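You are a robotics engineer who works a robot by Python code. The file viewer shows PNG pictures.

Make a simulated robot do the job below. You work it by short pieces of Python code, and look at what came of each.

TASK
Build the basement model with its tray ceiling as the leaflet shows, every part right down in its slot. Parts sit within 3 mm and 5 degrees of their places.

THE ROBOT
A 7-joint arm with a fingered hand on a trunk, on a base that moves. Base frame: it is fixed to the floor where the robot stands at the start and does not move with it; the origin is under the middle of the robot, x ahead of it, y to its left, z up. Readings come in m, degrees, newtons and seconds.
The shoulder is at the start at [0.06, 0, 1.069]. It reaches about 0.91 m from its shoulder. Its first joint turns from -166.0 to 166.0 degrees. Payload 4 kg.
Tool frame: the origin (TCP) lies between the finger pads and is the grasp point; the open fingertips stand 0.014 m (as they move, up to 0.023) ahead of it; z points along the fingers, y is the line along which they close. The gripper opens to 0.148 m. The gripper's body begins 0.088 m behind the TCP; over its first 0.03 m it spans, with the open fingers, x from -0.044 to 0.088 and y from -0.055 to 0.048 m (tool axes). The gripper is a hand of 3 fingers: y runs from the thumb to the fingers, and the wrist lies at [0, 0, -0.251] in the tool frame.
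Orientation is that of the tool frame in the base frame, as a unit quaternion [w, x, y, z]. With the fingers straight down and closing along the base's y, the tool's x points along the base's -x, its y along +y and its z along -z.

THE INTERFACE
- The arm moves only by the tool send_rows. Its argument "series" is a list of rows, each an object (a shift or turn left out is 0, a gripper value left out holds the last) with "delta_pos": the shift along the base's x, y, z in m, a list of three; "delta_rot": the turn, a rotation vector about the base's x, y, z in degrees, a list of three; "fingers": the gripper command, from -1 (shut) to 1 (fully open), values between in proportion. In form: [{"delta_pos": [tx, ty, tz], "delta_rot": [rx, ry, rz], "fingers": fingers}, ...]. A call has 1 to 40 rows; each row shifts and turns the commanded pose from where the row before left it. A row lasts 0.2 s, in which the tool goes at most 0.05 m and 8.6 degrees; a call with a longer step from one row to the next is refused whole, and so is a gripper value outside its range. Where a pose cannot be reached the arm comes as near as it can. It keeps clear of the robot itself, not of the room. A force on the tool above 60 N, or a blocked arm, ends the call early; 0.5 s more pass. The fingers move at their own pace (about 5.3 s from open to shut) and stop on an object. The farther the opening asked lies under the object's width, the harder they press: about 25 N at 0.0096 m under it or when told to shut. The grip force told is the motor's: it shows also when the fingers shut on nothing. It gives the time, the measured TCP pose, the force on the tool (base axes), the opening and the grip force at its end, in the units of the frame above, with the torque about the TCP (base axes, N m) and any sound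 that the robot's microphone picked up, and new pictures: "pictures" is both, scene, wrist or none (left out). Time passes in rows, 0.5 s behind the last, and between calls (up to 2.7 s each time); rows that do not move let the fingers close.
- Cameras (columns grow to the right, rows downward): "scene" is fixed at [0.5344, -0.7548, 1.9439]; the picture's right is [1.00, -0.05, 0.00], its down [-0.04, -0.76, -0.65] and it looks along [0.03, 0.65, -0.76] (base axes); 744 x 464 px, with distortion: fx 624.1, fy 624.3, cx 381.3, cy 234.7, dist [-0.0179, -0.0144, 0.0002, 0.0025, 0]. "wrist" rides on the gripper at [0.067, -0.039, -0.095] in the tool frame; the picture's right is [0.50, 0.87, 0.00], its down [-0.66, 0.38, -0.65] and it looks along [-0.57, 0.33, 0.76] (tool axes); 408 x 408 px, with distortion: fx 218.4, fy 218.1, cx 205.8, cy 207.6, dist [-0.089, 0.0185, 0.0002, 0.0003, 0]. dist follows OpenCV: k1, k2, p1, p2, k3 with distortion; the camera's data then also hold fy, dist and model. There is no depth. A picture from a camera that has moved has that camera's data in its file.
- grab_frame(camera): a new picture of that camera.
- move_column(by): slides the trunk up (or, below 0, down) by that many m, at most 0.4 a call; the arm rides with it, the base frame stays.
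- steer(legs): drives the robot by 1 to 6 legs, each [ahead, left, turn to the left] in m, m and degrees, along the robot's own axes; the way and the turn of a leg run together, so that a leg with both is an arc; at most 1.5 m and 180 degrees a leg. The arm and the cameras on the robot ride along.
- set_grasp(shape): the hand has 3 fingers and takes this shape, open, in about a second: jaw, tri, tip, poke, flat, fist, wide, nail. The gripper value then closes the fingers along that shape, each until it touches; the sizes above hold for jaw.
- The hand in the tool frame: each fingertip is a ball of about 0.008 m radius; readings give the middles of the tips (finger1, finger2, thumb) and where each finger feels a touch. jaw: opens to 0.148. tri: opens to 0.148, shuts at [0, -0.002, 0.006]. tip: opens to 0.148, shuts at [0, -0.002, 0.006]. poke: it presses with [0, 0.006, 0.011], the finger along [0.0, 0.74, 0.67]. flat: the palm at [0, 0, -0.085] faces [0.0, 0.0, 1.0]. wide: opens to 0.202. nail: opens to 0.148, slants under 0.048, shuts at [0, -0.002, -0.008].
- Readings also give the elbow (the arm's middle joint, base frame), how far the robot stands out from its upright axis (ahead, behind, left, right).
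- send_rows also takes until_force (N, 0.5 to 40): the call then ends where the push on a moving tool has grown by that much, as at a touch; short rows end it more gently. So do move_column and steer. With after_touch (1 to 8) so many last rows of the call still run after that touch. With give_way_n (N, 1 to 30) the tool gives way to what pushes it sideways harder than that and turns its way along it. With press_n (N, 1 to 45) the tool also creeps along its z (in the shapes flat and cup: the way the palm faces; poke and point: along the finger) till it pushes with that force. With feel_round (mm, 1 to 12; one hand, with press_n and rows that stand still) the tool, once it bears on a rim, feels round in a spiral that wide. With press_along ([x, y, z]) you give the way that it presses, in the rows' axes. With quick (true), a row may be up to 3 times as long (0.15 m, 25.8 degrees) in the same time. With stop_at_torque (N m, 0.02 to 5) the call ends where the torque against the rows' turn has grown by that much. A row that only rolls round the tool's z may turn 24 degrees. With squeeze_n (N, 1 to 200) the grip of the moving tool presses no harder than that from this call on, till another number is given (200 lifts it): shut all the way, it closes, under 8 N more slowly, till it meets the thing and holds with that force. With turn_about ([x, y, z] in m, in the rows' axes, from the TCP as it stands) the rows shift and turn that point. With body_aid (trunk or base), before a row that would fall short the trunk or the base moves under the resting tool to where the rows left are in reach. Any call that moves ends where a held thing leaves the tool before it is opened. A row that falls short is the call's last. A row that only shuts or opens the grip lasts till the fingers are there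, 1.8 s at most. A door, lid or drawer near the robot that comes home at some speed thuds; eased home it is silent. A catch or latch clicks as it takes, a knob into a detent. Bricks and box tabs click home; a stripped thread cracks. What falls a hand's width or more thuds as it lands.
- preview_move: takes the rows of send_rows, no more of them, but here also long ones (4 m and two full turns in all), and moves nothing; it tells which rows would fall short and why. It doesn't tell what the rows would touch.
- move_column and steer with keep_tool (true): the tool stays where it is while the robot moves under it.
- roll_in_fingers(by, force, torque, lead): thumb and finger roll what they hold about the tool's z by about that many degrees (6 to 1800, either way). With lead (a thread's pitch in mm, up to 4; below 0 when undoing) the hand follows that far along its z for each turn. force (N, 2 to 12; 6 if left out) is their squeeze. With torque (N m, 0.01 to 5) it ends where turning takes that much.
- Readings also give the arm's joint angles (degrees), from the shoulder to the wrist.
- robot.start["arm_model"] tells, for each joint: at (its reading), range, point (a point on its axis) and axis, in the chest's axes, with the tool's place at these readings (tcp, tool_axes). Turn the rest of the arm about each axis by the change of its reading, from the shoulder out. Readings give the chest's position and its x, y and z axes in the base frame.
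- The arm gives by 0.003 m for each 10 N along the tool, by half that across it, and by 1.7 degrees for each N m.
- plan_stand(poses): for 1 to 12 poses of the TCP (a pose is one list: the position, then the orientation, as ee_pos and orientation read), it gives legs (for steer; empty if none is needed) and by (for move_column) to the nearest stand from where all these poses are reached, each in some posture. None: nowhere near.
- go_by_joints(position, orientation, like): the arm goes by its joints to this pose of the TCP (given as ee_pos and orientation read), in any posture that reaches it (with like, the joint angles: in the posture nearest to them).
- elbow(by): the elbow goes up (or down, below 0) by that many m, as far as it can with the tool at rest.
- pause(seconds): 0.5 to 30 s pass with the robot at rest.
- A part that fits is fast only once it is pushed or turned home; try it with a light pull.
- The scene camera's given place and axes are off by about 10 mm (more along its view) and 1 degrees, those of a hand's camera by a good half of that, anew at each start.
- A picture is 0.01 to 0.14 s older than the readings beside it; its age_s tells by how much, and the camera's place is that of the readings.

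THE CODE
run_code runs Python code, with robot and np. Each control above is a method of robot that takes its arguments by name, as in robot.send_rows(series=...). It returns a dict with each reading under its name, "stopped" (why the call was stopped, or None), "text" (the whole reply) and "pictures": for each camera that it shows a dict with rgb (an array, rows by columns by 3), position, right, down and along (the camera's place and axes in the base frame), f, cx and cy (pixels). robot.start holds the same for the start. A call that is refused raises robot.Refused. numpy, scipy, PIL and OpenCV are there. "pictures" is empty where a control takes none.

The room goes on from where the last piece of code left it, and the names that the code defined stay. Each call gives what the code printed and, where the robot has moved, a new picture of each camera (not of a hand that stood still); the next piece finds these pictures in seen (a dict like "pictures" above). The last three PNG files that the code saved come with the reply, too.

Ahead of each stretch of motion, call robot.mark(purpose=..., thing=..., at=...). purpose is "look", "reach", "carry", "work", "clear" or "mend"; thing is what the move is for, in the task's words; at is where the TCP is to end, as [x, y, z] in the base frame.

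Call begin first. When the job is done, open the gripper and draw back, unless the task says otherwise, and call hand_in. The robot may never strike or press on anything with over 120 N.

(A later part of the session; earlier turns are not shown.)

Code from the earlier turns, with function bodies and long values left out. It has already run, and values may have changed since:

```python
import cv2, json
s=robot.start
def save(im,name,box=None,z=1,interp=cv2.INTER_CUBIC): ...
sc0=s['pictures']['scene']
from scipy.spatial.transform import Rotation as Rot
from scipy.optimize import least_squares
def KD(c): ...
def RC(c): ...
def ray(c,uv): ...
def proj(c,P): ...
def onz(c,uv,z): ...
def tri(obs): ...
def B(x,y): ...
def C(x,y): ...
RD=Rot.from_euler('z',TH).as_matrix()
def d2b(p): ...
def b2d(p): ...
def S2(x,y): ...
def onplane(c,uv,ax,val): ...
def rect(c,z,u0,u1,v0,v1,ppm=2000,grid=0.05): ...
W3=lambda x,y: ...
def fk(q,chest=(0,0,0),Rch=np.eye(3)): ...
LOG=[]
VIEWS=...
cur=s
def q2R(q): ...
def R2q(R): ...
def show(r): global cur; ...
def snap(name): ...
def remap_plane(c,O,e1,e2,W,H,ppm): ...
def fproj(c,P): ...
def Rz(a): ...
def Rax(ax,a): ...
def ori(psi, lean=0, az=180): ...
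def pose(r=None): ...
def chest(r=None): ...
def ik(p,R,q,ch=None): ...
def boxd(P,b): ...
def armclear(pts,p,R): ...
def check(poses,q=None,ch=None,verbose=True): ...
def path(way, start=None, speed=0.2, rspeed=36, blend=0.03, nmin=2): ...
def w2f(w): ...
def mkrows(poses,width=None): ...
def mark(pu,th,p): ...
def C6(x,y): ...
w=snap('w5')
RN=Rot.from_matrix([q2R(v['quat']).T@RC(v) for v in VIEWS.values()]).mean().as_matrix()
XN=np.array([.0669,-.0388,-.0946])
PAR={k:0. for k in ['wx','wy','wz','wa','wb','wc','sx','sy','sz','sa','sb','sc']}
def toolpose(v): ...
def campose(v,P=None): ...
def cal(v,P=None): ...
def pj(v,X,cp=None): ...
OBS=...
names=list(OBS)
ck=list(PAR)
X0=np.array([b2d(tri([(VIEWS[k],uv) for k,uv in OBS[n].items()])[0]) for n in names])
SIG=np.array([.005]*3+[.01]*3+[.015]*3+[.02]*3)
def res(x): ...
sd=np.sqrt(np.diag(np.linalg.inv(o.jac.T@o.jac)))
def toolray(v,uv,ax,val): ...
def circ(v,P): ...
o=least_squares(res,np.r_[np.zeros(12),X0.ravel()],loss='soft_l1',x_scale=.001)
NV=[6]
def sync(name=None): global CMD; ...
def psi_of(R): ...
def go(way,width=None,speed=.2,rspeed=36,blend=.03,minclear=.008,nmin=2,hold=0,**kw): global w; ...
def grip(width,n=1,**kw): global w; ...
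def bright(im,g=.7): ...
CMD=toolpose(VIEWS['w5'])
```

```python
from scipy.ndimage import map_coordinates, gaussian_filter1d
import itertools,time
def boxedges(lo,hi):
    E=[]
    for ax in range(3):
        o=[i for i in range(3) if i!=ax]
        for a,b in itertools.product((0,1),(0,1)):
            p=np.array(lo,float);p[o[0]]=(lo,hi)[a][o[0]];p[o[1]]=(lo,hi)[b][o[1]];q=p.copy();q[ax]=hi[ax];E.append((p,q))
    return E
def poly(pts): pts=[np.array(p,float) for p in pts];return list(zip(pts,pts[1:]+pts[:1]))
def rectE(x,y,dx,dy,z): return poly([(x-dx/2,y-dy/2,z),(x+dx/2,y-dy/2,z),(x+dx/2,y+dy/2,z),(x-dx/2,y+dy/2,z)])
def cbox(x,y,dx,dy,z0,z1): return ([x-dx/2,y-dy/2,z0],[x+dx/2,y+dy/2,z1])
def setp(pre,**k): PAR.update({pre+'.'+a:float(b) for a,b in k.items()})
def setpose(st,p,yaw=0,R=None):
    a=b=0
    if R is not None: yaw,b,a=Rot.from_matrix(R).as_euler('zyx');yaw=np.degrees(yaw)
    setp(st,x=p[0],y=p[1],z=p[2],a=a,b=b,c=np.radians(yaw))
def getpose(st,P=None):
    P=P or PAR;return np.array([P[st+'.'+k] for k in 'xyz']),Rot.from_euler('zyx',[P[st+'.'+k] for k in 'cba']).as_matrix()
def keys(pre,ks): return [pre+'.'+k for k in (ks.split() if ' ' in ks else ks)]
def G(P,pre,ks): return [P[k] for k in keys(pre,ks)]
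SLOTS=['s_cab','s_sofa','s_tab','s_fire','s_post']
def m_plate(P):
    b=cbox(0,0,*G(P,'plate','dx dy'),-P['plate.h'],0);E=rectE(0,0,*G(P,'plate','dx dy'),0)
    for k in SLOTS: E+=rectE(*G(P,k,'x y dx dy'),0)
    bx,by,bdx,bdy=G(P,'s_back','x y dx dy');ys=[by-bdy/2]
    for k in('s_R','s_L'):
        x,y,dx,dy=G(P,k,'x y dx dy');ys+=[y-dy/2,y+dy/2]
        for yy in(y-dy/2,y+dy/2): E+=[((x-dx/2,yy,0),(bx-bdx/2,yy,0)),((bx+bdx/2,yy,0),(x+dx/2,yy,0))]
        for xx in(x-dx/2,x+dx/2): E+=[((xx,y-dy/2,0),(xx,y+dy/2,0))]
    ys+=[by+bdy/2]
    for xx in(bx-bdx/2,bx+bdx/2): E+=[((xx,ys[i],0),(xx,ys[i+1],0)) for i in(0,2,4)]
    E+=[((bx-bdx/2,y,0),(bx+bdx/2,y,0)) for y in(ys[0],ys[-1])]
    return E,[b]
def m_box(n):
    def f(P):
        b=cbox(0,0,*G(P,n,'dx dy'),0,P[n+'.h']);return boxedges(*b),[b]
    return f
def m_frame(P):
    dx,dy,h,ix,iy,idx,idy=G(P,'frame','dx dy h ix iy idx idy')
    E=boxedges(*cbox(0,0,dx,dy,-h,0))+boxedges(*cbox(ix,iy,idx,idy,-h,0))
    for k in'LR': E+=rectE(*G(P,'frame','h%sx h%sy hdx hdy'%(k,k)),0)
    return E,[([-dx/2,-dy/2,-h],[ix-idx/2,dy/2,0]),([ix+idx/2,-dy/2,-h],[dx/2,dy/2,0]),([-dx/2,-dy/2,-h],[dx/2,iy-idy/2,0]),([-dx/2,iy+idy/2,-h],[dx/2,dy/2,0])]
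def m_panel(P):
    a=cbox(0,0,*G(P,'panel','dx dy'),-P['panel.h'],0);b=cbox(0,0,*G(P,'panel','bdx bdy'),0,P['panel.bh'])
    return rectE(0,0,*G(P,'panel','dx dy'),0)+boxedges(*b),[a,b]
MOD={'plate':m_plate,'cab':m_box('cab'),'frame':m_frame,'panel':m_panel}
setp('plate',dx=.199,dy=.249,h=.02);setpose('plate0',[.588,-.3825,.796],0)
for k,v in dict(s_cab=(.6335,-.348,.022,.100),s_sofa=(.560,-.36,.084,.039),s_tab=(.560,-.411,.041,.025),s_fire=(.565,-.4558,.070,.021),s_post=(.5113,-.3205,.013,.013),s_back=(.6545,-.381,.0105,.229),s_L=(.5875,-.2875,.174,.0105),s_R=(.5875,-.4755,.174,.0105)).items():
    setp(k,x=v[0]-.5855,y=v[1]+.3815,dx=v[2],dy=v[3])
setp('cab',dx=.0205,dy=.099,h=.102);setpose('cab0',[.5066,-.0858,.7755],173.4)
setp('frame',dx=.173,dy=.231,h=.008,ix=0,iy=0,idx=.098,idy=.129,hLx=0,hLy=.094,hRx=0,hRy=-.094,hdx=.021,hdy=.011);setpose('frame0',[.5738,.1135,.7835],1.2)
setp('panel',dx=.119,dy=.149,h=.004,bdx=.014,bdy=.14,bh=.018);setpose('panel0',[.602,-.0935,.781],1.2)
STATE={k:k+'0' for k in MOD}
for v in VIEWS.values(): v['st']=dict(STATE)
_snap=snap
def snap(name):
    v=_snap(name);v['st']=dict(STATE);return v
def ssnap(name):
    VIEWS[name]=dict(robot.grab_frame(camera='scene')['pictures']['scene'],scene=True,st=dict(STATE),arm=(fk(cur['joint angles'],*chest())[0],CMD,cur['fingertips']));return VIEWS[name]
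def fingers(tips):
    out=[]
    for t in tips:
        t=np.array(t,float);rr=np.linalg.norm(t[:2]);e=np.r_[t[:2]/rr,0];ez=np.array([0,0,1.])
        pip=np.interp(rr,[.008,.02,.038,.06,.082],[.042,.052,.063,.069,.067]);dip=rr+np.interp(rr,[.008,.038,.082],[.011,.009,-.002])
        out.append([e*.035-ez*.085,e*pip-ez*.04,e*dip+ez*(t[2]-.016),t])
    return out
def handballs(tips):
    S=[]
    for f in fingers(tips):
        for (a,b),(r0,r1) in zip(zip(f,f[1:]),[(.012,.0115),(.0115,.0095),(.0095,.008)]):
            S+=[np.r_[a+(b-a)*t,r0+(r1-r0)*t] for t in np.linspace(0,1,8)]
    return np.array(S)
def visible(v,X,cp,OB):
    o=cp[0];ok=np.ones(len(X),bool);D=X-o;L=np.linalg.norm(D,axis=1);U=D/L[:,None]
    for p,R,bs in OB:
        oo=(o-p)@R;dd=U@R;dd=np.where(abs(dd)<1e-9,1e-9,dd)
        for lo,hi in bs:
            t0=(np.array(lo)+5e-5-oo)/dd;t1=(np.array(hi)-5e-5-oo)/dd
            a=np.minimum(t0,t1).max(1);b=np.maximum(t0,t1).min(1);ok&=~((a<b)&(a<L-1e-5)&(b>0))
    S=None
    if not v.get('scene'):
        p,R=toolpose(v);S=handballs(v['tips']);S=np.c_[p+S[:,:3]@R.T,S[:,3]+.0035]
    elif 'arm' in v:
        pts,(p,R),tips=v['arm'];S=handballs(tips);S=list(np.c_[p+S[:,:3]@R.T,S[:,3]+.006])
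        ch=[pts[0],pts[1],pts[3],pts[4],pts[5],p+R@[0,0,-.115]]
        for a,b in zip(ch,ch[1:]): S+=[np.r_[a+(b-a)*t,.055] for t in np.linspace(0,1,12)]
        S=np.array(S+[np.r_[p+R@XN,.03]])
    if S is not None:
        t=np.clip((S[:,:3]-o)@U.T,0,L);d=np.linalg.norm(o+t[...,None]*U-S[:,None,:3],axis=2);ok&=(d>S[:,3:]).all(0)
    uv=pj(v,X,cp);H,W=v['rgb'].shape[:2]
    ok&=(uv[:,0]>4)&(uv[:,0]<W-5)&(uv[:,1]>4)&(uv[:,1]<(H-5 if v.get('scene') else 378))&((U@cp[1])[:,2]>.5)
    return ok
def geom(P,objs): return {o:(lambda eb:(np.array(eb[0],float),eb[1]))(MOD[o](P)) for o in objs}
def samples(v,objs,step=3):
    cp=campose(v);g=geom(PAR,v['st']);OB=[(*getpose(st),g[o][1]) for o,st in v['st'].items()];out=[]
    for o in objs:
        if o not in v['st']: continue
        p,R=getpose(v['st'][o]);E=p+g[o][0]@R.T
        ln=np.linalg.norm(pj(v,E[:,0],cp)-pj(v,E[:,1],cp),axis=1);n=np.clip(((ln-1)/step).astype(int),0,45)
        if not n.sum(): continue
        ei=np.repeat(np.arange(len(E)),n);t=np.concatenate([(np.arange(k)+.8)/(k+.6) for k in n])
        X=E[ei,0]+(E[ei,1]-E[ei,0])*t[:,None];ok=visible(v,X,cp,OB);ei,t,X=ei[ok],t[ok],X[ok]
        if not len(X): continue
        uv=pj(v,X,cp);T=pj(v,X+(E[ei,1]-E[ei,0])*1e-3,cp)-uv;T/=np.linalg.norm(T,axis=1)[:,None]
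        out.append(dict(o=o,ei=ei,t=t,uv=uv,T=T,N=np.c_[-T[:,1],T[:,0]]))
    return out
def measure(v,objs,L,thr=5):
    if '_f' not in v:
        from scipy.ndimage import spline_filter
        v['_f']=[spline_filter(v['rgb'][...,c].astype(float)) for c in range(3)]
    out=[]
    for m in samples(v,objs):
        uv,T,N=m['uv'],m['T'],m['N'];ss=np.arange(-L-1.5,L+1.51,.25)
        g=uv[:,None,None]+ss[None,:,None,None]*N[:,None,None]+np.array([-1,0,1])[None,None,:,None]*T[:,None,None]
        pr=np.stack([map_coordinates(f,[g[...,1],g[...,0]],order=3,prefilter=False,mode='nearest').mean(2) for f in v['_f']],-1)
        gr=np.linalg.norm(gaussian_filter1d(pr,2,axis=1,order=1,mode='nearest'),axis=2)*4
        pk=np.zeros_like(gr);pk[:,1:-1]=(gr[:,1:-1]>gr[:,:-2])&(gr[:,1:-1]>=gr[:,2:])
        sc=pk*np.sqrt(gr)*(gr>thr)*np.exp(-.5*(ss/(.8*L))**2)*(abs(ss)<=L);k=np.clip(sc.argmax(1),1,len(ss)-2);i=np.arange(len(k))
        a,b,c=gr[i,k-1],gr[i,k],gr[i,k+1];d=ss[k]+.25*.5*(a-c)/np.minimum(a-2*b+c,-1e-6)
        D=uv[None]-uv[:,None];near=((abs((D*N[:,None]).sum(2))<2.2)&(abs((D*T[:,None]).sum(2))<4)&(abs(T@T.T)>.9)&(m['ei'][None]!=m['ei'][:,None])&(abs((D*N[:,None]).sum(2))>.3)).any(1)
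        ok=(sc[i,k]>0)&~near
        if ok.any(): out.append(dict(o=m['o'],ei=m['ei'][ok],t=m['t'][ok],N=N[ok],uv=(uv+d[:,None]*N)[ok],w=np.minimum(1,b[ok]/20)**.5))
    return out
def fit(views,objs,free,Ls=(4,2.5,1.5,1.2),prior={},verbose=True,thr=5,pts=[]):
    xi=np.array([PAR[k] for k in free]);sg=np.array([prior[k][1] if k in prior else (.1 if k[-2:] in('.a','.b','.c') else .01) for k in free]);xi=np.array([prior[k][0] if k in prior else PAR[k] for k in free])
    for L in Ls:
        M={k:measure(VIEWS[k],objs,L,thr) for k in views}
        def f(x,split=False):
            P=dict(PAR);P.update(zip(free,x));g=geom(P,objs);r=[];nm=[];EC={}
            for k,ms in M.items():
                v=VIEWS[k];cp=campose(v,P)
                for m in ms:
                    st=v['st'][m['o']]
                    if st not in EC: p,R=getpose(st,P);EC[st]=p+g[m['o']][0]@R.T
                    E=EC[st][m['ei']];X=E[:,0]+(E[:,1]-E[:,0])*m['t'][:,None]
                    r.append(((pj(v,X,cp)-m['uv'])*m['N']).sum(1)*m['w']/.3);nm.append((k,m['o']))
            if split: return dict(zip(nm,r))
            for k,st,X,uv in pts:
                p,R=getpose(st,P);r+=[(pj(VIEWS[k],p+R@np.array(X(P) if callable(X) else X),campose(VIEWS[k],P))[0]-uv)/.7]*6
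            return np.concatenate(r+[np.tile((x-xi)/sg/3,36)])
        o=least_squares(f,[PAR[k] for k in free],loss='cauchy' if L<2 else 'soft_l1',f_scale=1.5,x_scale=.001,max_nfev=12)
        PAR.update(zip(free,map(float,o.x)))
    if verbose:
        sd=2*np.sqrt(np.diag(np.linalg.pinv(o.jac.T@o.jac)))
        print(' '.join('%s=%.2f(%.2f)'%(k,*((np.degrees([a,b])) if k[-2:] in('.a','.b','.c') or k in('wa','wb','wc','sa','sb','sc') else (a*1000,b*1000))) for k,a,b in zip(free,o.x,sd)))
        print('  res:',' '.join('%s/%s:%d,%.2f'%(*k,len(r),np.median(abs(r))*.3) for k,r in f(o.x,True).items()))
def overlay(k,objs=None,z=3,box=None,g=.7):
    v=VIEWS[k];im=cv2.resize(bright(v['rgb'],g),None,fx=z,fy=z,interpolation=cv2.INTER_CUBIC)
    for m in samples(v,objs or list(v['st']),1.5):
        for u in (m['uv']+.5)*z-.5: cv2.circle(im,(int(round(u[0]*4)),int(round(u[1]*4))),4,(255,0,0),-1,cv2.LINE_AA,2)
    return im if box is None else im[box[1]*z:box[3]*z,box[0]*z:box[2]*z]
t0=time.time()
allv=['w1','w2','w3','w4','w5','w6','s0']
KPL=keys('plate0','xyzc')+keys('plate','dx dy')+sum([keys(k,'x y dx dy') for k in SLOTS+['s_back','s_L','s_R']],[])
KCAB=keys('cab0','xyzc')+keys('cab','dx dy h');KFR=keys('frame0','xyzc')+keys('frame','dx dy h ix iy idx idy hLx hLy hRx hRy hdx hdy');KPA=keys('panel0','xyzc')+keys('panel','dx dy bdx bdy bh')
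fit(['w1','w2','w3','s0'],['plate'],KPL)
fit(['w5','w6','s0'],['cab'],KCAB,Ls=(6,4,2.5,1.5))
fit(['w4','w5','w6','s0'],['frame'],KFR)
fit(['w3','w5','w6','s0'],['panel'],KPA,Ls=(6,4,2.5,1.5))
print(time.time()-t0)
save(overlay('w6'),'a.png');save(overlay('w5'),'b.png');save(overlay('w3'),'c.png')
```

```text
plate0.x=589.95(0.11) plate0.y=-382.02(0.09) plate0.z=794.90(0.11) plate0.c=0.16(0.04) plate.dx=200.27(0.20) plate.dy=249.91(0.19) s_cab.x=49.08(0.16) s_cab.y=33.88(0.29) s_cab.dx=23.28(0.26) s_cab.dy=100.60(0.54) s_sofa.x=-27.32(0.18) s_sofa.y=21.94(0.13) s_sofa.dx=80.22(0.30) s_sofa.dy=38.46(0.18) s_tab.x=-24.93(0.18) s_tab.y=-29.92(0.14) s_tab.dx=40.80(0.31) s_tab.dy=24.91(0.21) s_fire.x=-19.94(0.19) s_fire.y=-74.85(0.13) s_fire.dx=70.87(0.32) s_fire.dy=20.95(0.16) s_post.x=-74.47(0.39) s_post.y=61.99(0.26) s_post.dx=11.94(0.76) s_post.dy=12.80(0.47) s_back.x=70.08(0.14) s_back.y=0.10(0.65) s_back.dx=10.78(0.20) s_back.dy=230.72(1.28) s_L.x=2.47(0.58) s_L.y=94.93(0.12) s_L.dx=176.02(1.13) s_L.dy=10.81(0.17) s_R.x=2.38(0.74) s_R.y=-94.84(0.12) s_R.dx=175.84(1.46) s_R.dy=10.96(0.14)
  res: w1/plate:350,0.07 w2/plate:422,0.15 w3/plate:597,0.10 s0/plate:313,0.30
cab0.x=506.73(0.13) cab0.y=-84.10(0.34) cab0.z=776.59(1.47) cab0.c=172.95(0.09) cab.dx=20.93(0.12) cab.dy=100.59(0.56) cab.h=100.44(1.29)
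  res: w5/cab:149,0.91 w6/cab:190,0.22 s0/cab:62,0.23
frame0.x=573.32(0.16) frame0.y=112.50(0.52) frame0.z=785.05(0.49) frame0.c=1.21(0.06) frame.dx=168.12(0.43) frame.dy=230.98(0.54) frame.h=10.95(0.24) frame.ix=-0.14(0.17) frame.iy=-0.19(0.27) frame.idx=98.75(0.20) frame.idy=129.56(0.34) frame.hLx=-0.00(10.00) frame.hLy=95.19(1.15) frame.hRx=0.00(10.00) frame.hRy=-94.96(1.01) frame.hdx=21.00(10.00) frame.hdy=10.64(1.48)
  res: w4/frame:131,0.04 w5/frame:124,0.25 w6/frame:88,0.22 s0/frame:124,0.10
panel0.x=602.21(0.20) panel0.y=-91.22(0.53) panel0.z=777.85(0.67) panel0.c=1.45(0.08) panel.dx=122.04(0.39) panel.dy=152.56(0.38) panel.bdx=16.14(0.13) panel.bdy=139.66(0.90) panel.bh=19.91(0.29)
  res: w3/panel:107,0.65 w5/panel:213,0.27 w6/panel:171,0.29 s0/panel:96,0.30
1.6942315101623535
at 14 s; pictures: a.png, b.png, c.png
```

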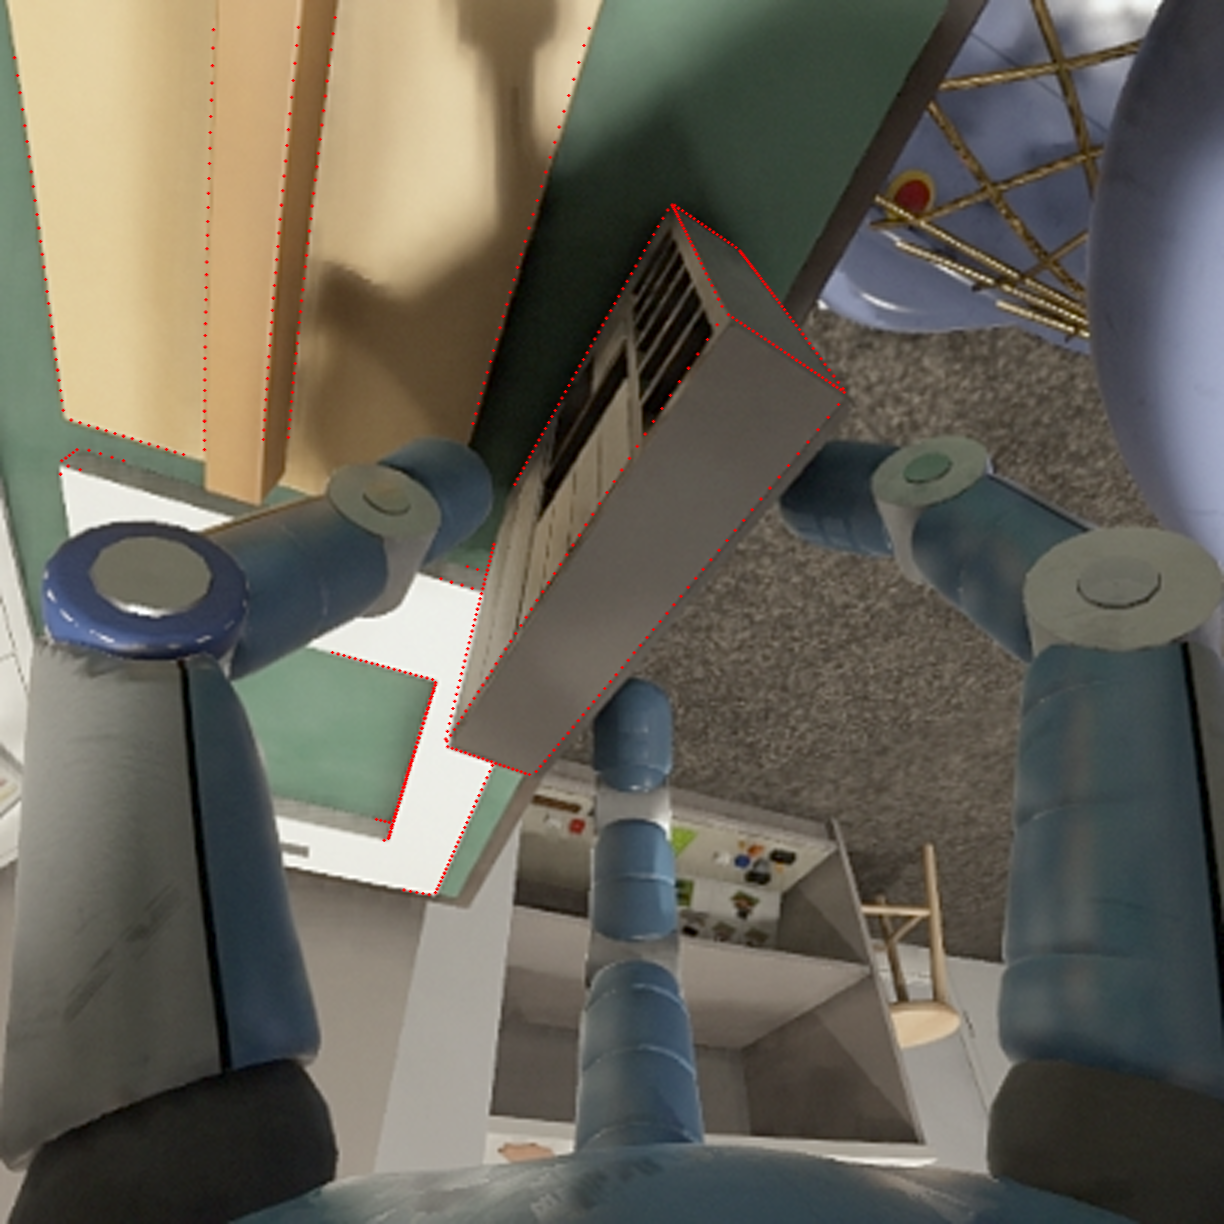

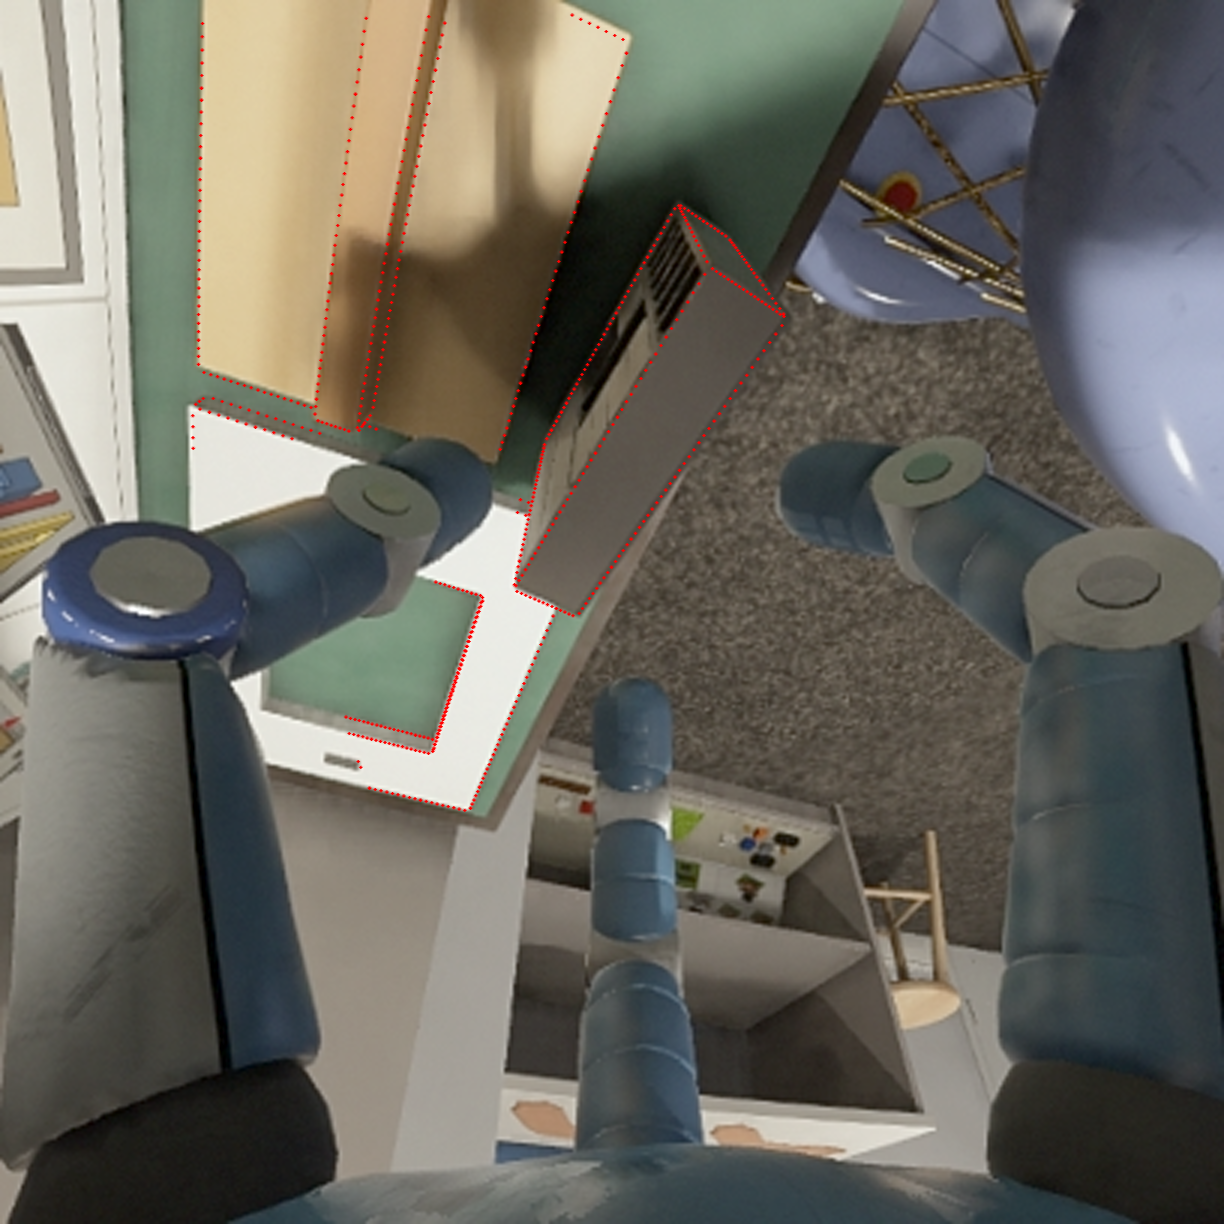

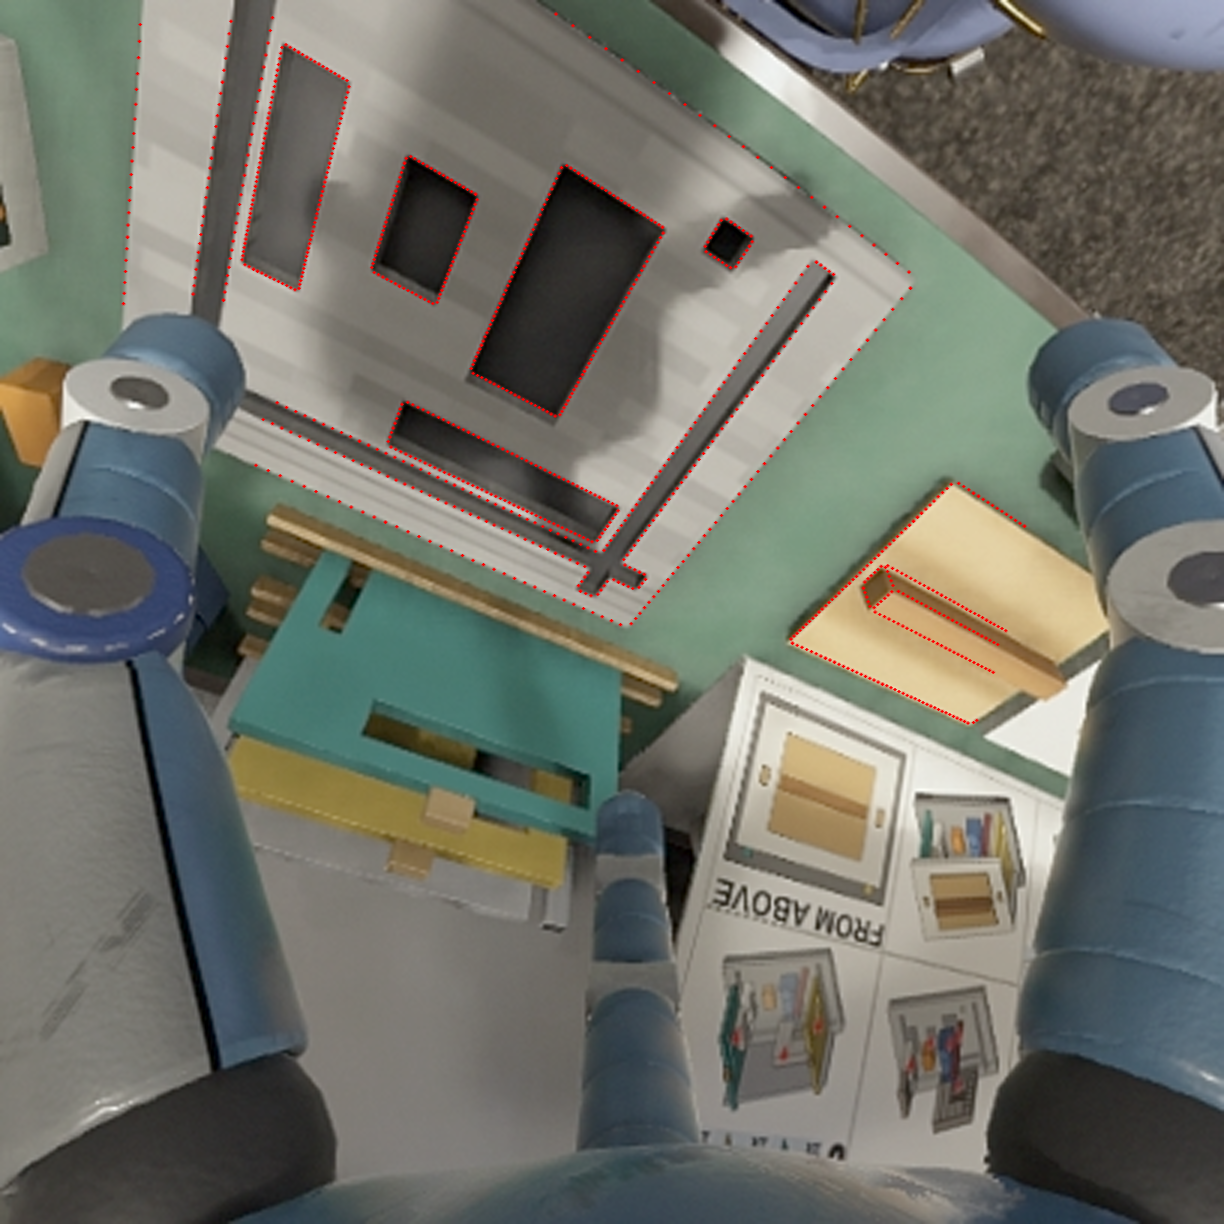

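```python
for k,r in zip(['w1','w2','w3','w4','w5','w6'],LOG):
    VIEWS[k]['r']=r
VIEWS['w0']['r']={k:v for k,v in s.items() if k!='pictures'}
def three(v):
    R=RD.T@RC(v)@RN.T;a=(b2d(v['position'])-R@XN,R);b=pose(v['r']);c=fk(v['r']['joint angles'],*chest(v['r']))[2:]
    return a,b,c
for k in ['w0','w1','w2','w3','w4','w5','w6']:
    a,b,c=three(VIEWS[k]);print(k,'cam-fk',((a[0]-c[0])*1000).round(1),'ee-fk',((b[0]-c[0])*1000).round(1),np.degrees(Rot.from_matrix(a[1]@c[1].T).as_rotvec()).round(2),np.degrees(Rot.from_matrix(b[1]@c[1].T).as_rotvec()).round(2))
def toolpose0(v):
    if '_tp' not in v:
        T=three(v);v['_tp']=(np.mean([t[0] for t in T],0),Rot.from_matrix([t[1] for t in T]).mean().as_matrix())
    return v['_tp']
def toolpose(v,P=None):
    P=P or PAR;p,R=toolpose0(v);n=v['name']
    if n+'.x' in P: dp,dR=getpose(n,P);return p+dp,dR@R
    return p,R
def campose(v,P=None):
    P=P or PAR
    if v.get('scene'):
        if '_R' not in v: v['_R']=RD.T@RC(v)
        return b2d(v['position'])+[P['sx'],P['sy'],P['sz']],Rot.from_rotvec([P['sa'],P['sb'],P['sc']]).as_matrix()@v['_R']
    p,R=toolpose(v,P)
    return p+R@(XN+[P['wx'],P['wy'],P['wz']]),R@Rot.from_rotvec([P['wa'],P['wb'],P['wc']]).as_matrix()@RN
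for k,v in VIEWS.items(): v['name']=k;v.pop('_tp',None)
def snap(name):
    v=_snap(name);v['st']=dict(STATE);v['name']=name;v['r']=LOG[-1];return v
PRI={k:(0,sg) for k,sg in zip(ck,[.004,.004,.001,.01,.01,.01,.015,.015,.015,.02,.02,.02])}
def vk(views,sp=.0004,sr=.001):
    out=[]
    for k in views:
        if VIEWS[k].get('scene'): continue
        if k+'.x' not in PAR: setpose(k,[0,0,0])
        for a in 'xyzabc': PRI[k+'.'+a]=(0,sp if a in'xyz' else sr)
        out+=keys(k,'xyzabc')
    return out
setp('s_sofa',x=-.025,dx=.084)
fit(allv,['plate','cab','frame','panel'],ck+KPL+KCAB+KFR+KPA+vk(allv),Ls=(2,1.5,1.2,1.2),prior=PRI)
```

```text
w0 cam-fk [-1.2 -0.   0.1] ee-fk [-1.  -0.1  0.9] [ 0.19 -0.06 -0.03] [ 0.15 -0.06 -0.15]
w1 cam-fk [-1.  -0.7  0.7] ee-fk [-0.2 -0.9  1. ] [-0.04 -0.06 -0.05] [-0.06 -0.05  0.05]
w2 cam-fk [-0.7 -0.   0.6] ee-fk [-1.  -0.6  0.4] [0.05 0.05 0.03] [ 0.07  0.01 -0.  ]
w3 cam-fk [ 0.7 -0.7 -0.4] ee-fk [ 0.7  0.1 -0.3] [-0.02 -0.05 -0.08] [ 0.05  0.05 -0.09]
w4 cam-fk [ 0.7 -0.3  0.4] ee-fk [ 0.2  0.2 -0.2] [ 0.02  0.06 -0.1 ] [-0.01 -0.01 -0.06]
w5 cam-fk [ 1.3 -1.1  1. ] ee-fk [ 0.  -0.9 -0.9] [-0.02  0.07 -0.05] [-0.05  0.04 -0.03]
w6 cam-fk [0.5 0.5 0.3] ee-fk [-0.6 -0.4 -1. ] [-0.03  0.01  0.  ] [-0.1  -0.08 -0.05]
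wx=-3.39(0.50) wy=-0.72(0.55) wz=0.08(0.96) wa=0.25(0.05) wb=0.26(0.06) wc=-0.20(0.07) sx=-3.35(2.94) sy=6.13(2.20) sz=5.74(3.66) sa=-0.96(0.11) sb=-0.10(0.14) sc=0.09(0.08) plate0.x=588.99(0.55) plate0.y=-381.03(0.56) plate0.z=794.55(1.16) plate0.c=0.42(0.08) plate.dx=200.33(0.40) plate.dy=250.02(0.45) s_cab.x=49.00(0.17) s_cab.y=33.97(0.29) s_cab.dx=23.21(0.26) s_cab.dy=100.78(0.57) s_sofa.x=-25.17(0.16) s_sofa.y=22.01(0.12) s_sofa.dx=84.84(0.30) s_sofa.dy=38.51(0.18) s_tab.x=-25.03(0.19) s_tab.y=-29.91(0.15) s_tab.dx=40.85(0.30) s_tab.dy=24.94(0.21) s_fire.x=-20.03(0.19) s_fire.y=-74.91(0.17) s_fire.dx=70.97(0.33) s_fire.dy=20.96(0.15) s_post.x=-74.19(0.27) s_post.y=62.16(0.25) s_post.dx=12.87(0.42) s_post.dy=12.83(0.41) s_back.x=70.05(0.17) s_back.y=0.06(0.52) s_back.dx=10.78(0.19) s_back.dy=230.69(1.10) s_L.x=2.34(0.48) s_L.y=95.03(0.19) s_L.dx=176.08(0.99) s_L.dy=10.77(0.15) s_R.x=2.52(0.54) s_R.y=-94.91(0.19) s_R.dx=175.98(1.11) s_R.dy=10.97(0.12) cab0.x=505.30(0.54) cab0.y=-84.24(0.50) cab0.z=770.25(1.53) cab0.c=173.07(0.11) cab.dx=20.96(0.13) cab.dy=101.36(0.46) cab.h=104.66(0.91) frame0.x=572.04(0.69) frame0.y=113.20(0.82) frame0.z=782.94(1.32) frame0.c=1.50(0.09) frame.dx=169.99(0.58) frame.dy=230.74(0.68) frame.h=11.07(0.24) frame.ix=0.02(0.12) frame.iy=-0.22(0.30) frame.idx=99.92(0.40) frame.idy=129.89(0.45) frame.hLx=0.00(10.00) frame.hLy=94.89(0.88) frame.hRx=0.00(10.00) frame.hRy=-94.92(1.02) frame.hdx=21.00(10.00) frame.hdy=10.51(1.26) panel0.x=599.86(0.63) panel0.y=-93.52(0.51) panel0.z=780.93(1.20) panel0.c=1.64(0.10) panel.dx=120.22(0.31) panel.dy=150.56(0.40) panel.bdx=15.82(0.10) panel.bdy=139.95(0.76) panel.bh=19.78(0.19) w1.x=0.10(0.32) w1.y=-0.20(0.31) w1.z=0.25(0.34) w1.a=0.03(0.05) w1.b=-0.01(0.05) w1.c=-0.02(0.05) w2.x=0.18(0.31) w2.y=0.41(0.31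) w2.z=-0.07(0.31) w2.a=0.05(0.05) w2.b=0.01(0.05) w2.c=-0.00(0.05) w3.x=-0.38(0.28) w3.y=-0.19(0.32) w3.z=0.12(0.28) w3.a=0.03(0.05) w3.b=0.01(0.05) w3.c=0.01(0.04) w4.x=0.11(0.39) w4.y=-0.02(0.39) w4.z=0.02(0.39) w4.a=-0.00(0.06) w4.b=-0.01(0.06) w4.c=0.01(0.05) w5.x=-0.41(0.31) w5.y=0.32(0.31) w5.z=0.08(0.30) w5.a=-0.04(0.05) w5.b=-0.04(0.05) w5.c=0.00(0.04) w6.x=0.40(0.31) w6.y=-0.30(0.31) w6.z=-0.41(0.30) w6.a=0.03(0.05) w6.b=-0.07(0.05) w6.c=0.01(0.04)
  res: w1/plate:355,0.05 w1/panel:43,0.08 w2/plate:423,0.06 w2/panel:10,0.10 w3/plate:603,0.06 w3/panel:101,0.10 w4/frame:131,0.03 w5/cab:149,0.14 w5/frame:137,0.11 w5/panel:212,0.11 w6/cab:193,0.14 w6/frame:93,0.07 w6/panel:167,0.13 s0/plate:314,0.06 s0/cab:65,0.21 s0/frame:124,0.07 s0/panel:94,0.09
at 14 s; pictures: none, as the robot has not moved
```

```python
def newstate(o,name,p=None,R=None):
    p0,Ra=getpose(STATE[o]);setpose(name,p0 if p is None else p,R=Ra if R is None else R);STATE[o]=name
newstate('cab','cab1')
grip(0,n=3,squeeze_n=15)
print(cur['text'])
fit([w['name']],['cab','frame','panel'],keys('cab1','xyzabc')+vk([w['name']]),Ls=(6,4,2,1.2),prior=PRI)
save(overlay(w['name']),'a.png')
```

```text
t 17.1 stopped: None | desk tcp [ 0.4985 -0.0844  0.8696] psi 173.40 z [-0.0045  0.0001 -1.    ] F [ 0.3  0.4 -0.7] T [0.01 0.05 0.  ] w 0.0216 g 14.7
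   q [18.0, 13.7, 65.5, 121.0, -15.1, 54.3, -117.2] elbow [ 0.3348 -0.3166  1.2849] chest [ 0.1753 -0.318   0.9585] tips [[0.0021, 0.008, 0.0036], [-0.0098, 0.0069, 0.0021], [0.0003, -0.0252, 0.0059]]
    {'mean force': [0.13, -0.21, 0.35], 'touch': [[0.0001, 0.0044, 0.0056], None, [-0.0011, -0.0199, 0.006]], "joints allow a turn about the tool's z of": [300.0, -100.0]}
   w7 true [ 0.4992 -0.084   0.8704]
time: 17.1
ee_pos: [0.4641, 0.2007, 0.8696]
orientation: [0.002, 0.85, -0.527, -0.001]
ft_force: [0.0, 0.5, -0.7]
mean force: [0.13, -0.21, 0.35]
ft_torque: [-0.02, 0.05, 0.0]
width: 0.0216
grip_force: 14.7
shape: jaw
fingertips: [[0.0021, 0.008, 0.0036], [-0.0098, 0.0069, 0.0021], [0.0003, -0.0252, 0.0059]]
touch: [[0.0001, 0.0044, 0.0056], -, [-0.0011, -0.0199, 0.006]]
joint angles: [18.0, 13.7, 65.5, 121.0, -15.1, 54.3, -117.2]
elbow: [0.4532, -0.0832, 1.2849]
joints allow a turn about the tool's z of: [300.0, -100.0]
trunk travel left (down, up): [-0.394, 0.196]
robot x, y, heading: [0.3194, -0.1733, 33.3]
stands out: [0.393, 0.348, 0.333, 0.319]
chest position: [0.3202, -0.1712, 0.9585]
chest axes: [[0.8356, 0.5493, -0.0001], [-0.5493, 0.8356, -0.0001], [0.0, 0.0001, 1.0]]
cab1.x=500.87(0.28) cab1.y=-81.44(0.30) cab1.z=772.36(0.38) cab1.a=0.75(0.16) cab1.b=4.17(0.17) cab1.c=170.68(0.21) w7.x=0.28(0.10) w7.y=-0.27(0.20) w7.z=-0.14(0.19) w7.a=0.01(0.05) w7.b=-0.03(0.05) w7.c=-0.01(0.03)
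  res: w7/cab:100,0.36 w7/frame:71,0.08 w7/panel:188,0.13
at 17 s; pictures: scene, wrist, a.png
```

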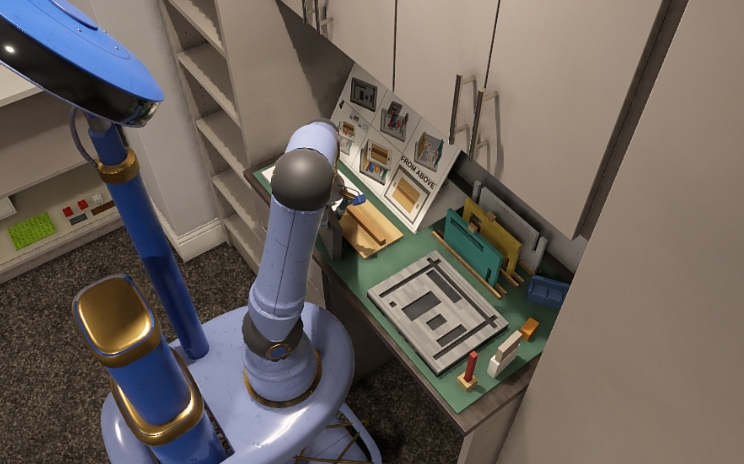

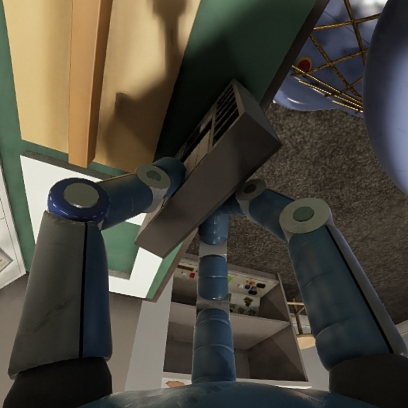

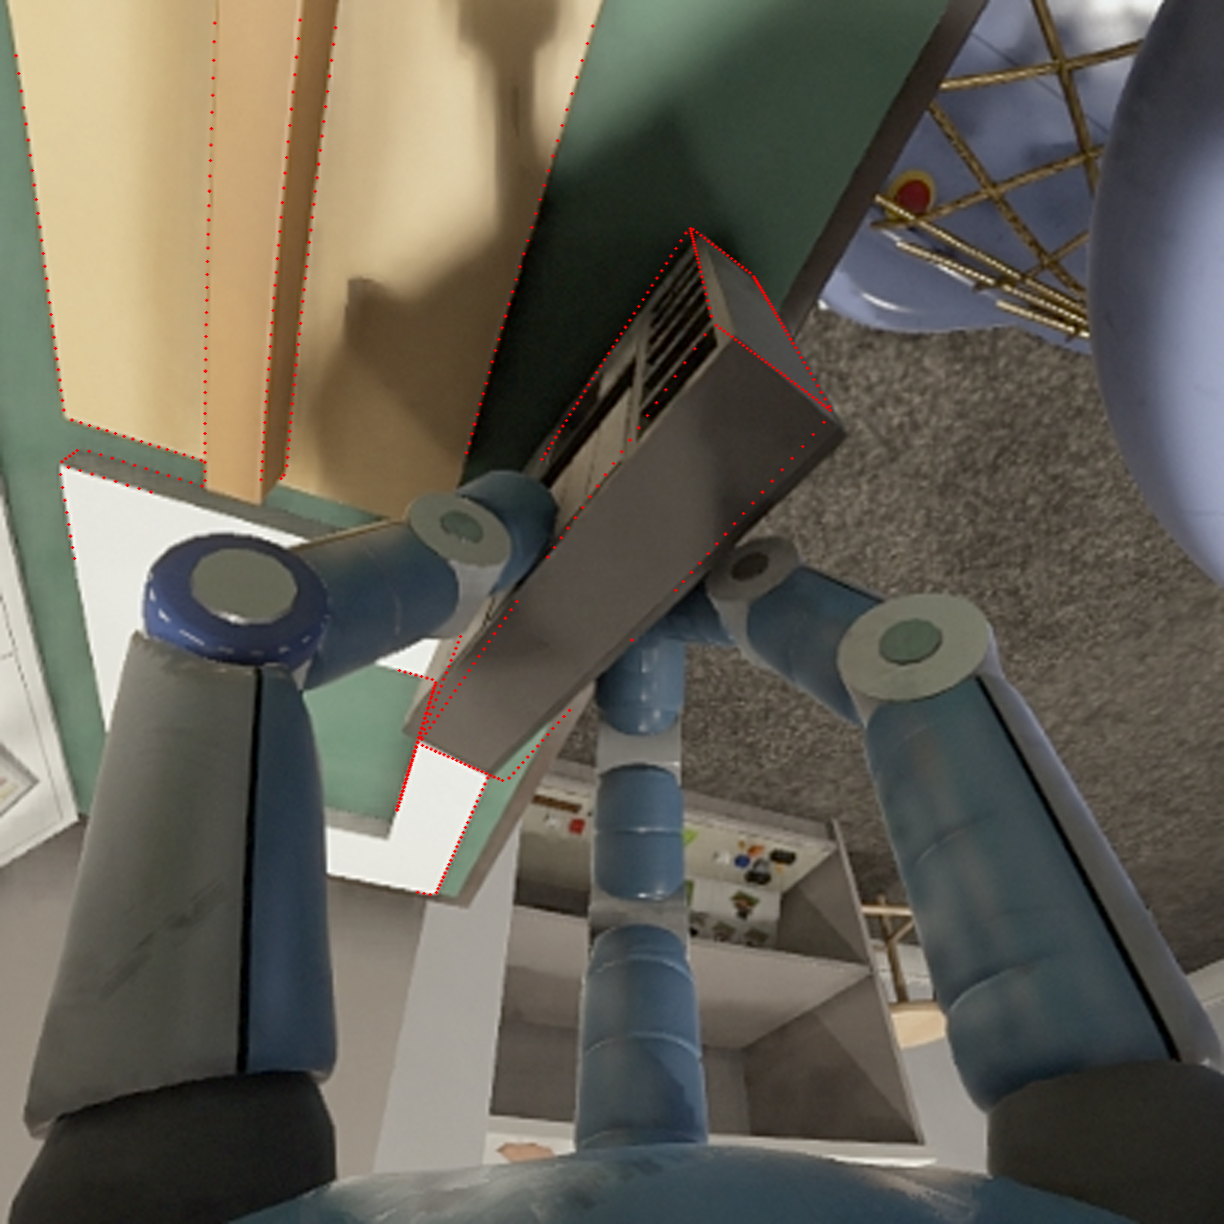

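```python
mark('mend','cabinet',CMD[0])
newstate('cab','cab2',*getpose('cab0'))
grip(.046,n=2)
setpose('cab2',[.499,-.0825,.7703],167)
fit([w['name']],['cab','frame','panel'],keys('cab2','xyc')+vk([w['name']]),Ls=(12,8,6,4,2,1.2),prior=PRI)
save(overlay(w['name']),'a.png')
```

```text
t 18.7 stopped: None | desk tcp [ 0.4985 -0.0844  0.8698] psi 173.40 z [-0.0045  0.0001 -1.    ] F [-0.6  0.2 -0.2] T [ 0.03 -0.03  0.02] w 0.046 g 0.1
   q [18.0, 13.7, 65.5, 121.0, -15.1, 54.3, -117.2] elbow [ 0.3348 -0.3166  1.2849] chest [ 0.1753 -0.318   0.9585] tips [[0.0271, 0.0153, 0.0057], [-0.026, 0.0147, 0.0061], [-0.0008, -0.031, 0.006]]
    {'mean force': [-0.06, -0.11, -0.07], "joints allow a turn about the tool's z of": [300.0, -100.0]}
   w8 true [ 0.4991 -0.0841  0.8706]
cab2.x=502.05(0.18) cab2.y=-81.77(0.24) cab2.c=161.15(0.24) w8.x=0.27(0.10) w8.y=-0.26(0.19) w8.z=0.04(0.16) w8.a=-0.01(0.04) w8.b=-0.02(0.05) w8.c=-0.02(0.03)
  res: w8/cab:88,0.39 w8/frame:84,0.08 w8/panel:186,0.14
at 19 s; pictures: scene, wrist, a.png
```

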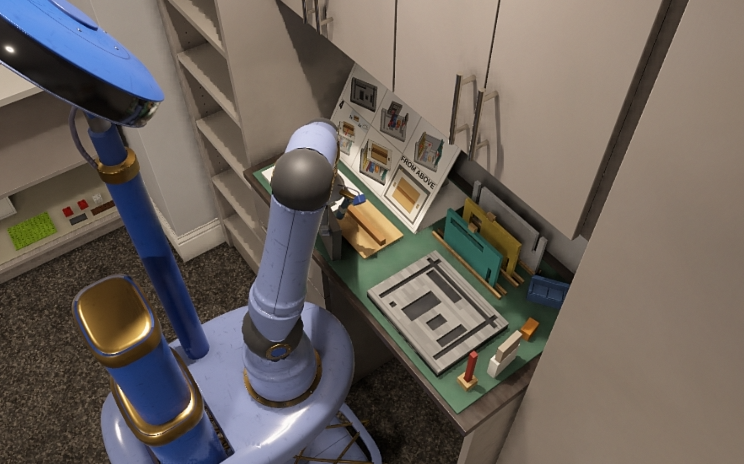

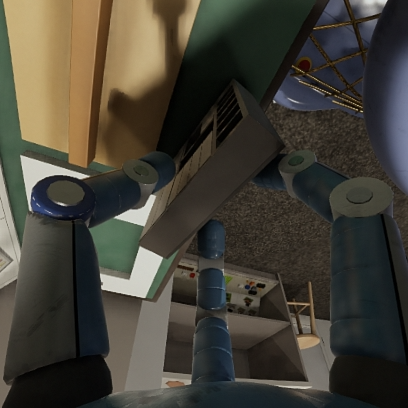

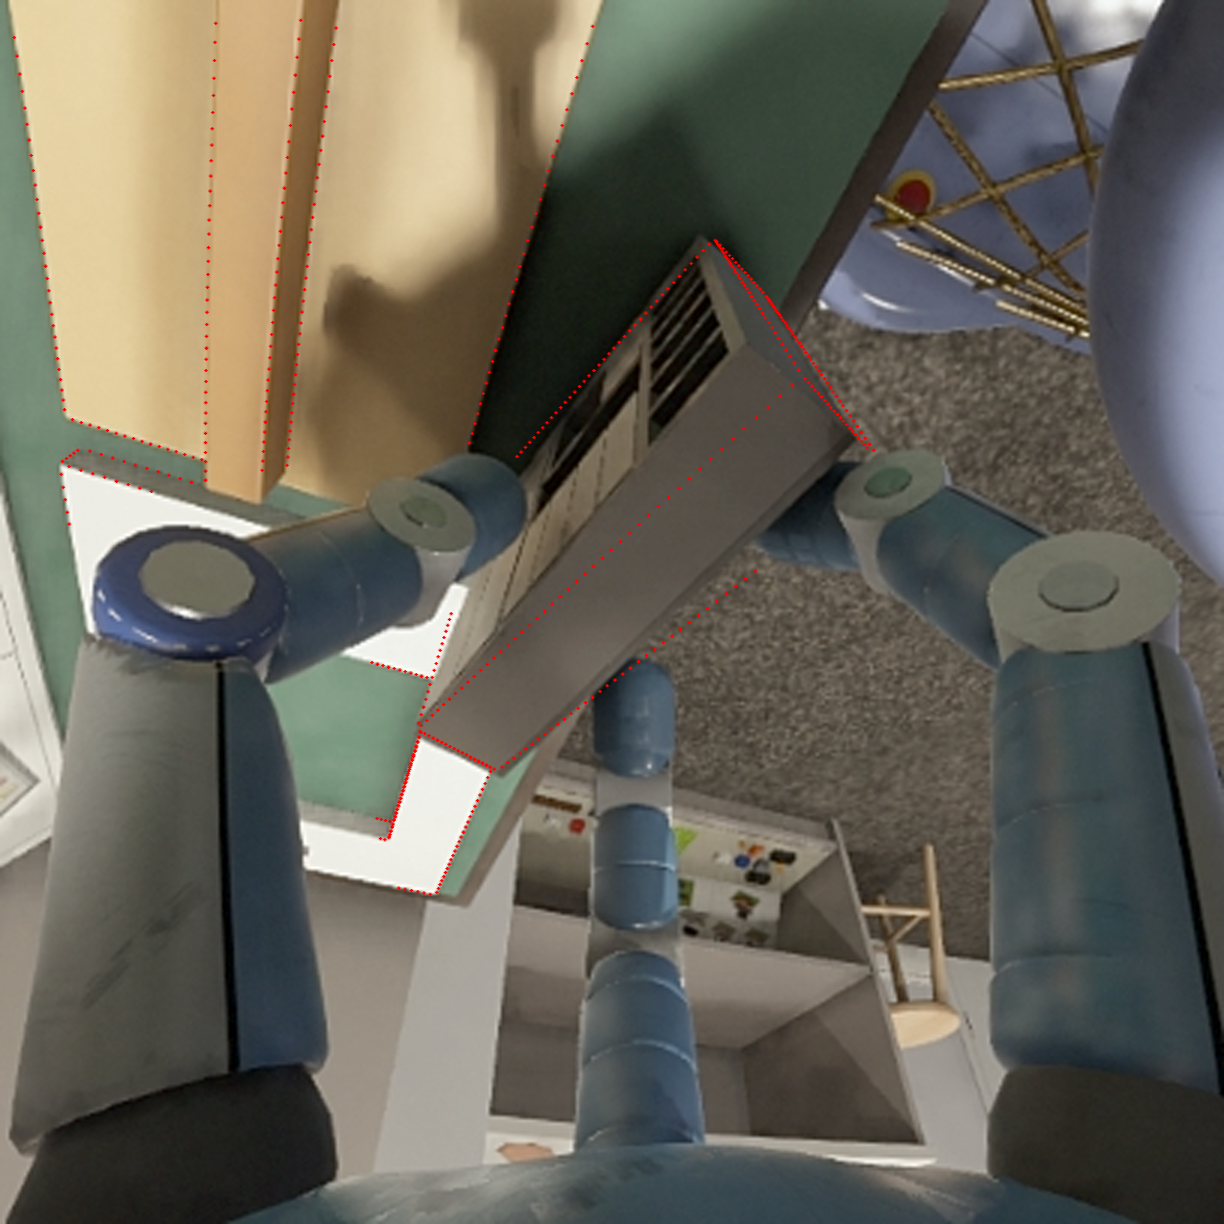

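```python
def seed(st,obs,free='xyzabc'):
    ks=keys(st,free) if isinstance(free,str) else free;x0=np.array([PAR[k] for k in ks])
    def f(x):
        P=dict(PAR);P.update(zip(ks,x));p,R=getpose(st,P)
        return np.r_[np.concatenate([pj(VIEWS[k],p+R@np.array(X(P) if callable(X) else X),campose(VIEWS[k],P))[0]-uv for k,X,uv in obs]),(x-x0)*5]
    o=least_squares(f,x0,x_scale=.001);PAR.update(zip(ks,map(float,o.x)));print('seed',dict(zip(ks,o.x.round(4).tolist())),'res',o.fun[:-len(ks)].round(1))
def cn(o,a,b,c): return lambda P:[a*P[o+'.dx']/2,b*P[o+'.dy']/2,c*P[o+'.h']]
for k,st,pp in(('w8','cab2',[(746,343),(853,433),(417,728),(500,774),(700,237)]),('w7','cab1',[(731,334),(846,429),(403,726),(489,777),(703,235)])):
    seed(st,[(k,cn('cab',*c),W3(*p)) for c,p in zip([(-1,1,1),(1,1,1),(-1,-1,1),(1,-1,1),(-1,1,0)],pp)])
    fit([k],['cab','frame','panel'],keys(st,'xyzabc')+vk([k]),Ls=(2,1.5,1.2),prior=PRI)
save(overlay('w8',['cab'],6,(120,60,300,270)),'a.png')
save(bright(VIEWS['w8']['rgb'],.6),'b.png',(120,60,300,270),6)
```

```text
seed {'cab2.x': 0.5003, 'cab2.y': -0.0801, 'cab2.z': 0.7697, 'cab2.a': 0.0168, 'cab2.b': 0.0547, 'cab2.c': 2.9051} res [ 0.5 -0.3 -0.7  0.1 -0.   1.  -0.  -0.8  0.3 -0.1]
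cab2.x=501.02(0.13) cab2.y=-80.93(0.25) cab2.z=771.39(0.26) cab2.a=1.05(0.16) cab2.b=3.62(0.09) cab2.c=166.51(0.11) w8.x=0.29(0.10) w8.y=-0.26(0.20) w8.z=-0.06(0.19) w8.a=0.01(0.05) w8.b=-0.03(0.05) w8.c=-0.02(0.03)
  res: w8/cab:167,0.13 w8/frame:84,0.08 w8/panel:186,0.13
seed {'cab1.x': 0.5, 'cab1.y': -0.0812, 'cab1.z': 0.7718, 'cab1.a': 0.0135, 'cab1.b': 0.085, 'cab1.c': 2.9079} res [ 0.8 -0.3 -1.1  0.1  0.2  1.5 -0.3 -1.   0.5 -0.1]
cab1.x=500.83(0.21) cab1.y=-81.24(0.25) cab1.z=772.10(0.28) cab1.a=0.81(0.11) cab1.b=4.47(0.12) cab1.c=167.56(0.16) w7.x=0.27(0.10) w7.y=-0.28(0.20) w7.z=-0.14(0.19) w7.a=0.01(0.05) w7.b=-0.03(0.05) w7.c=-0.01(0.03)
  res: w7/cab:140,0.27 w7/frame:69,0.07 w7/panel:188,0.13
at 19 s; pictures: a.png, b.png
```

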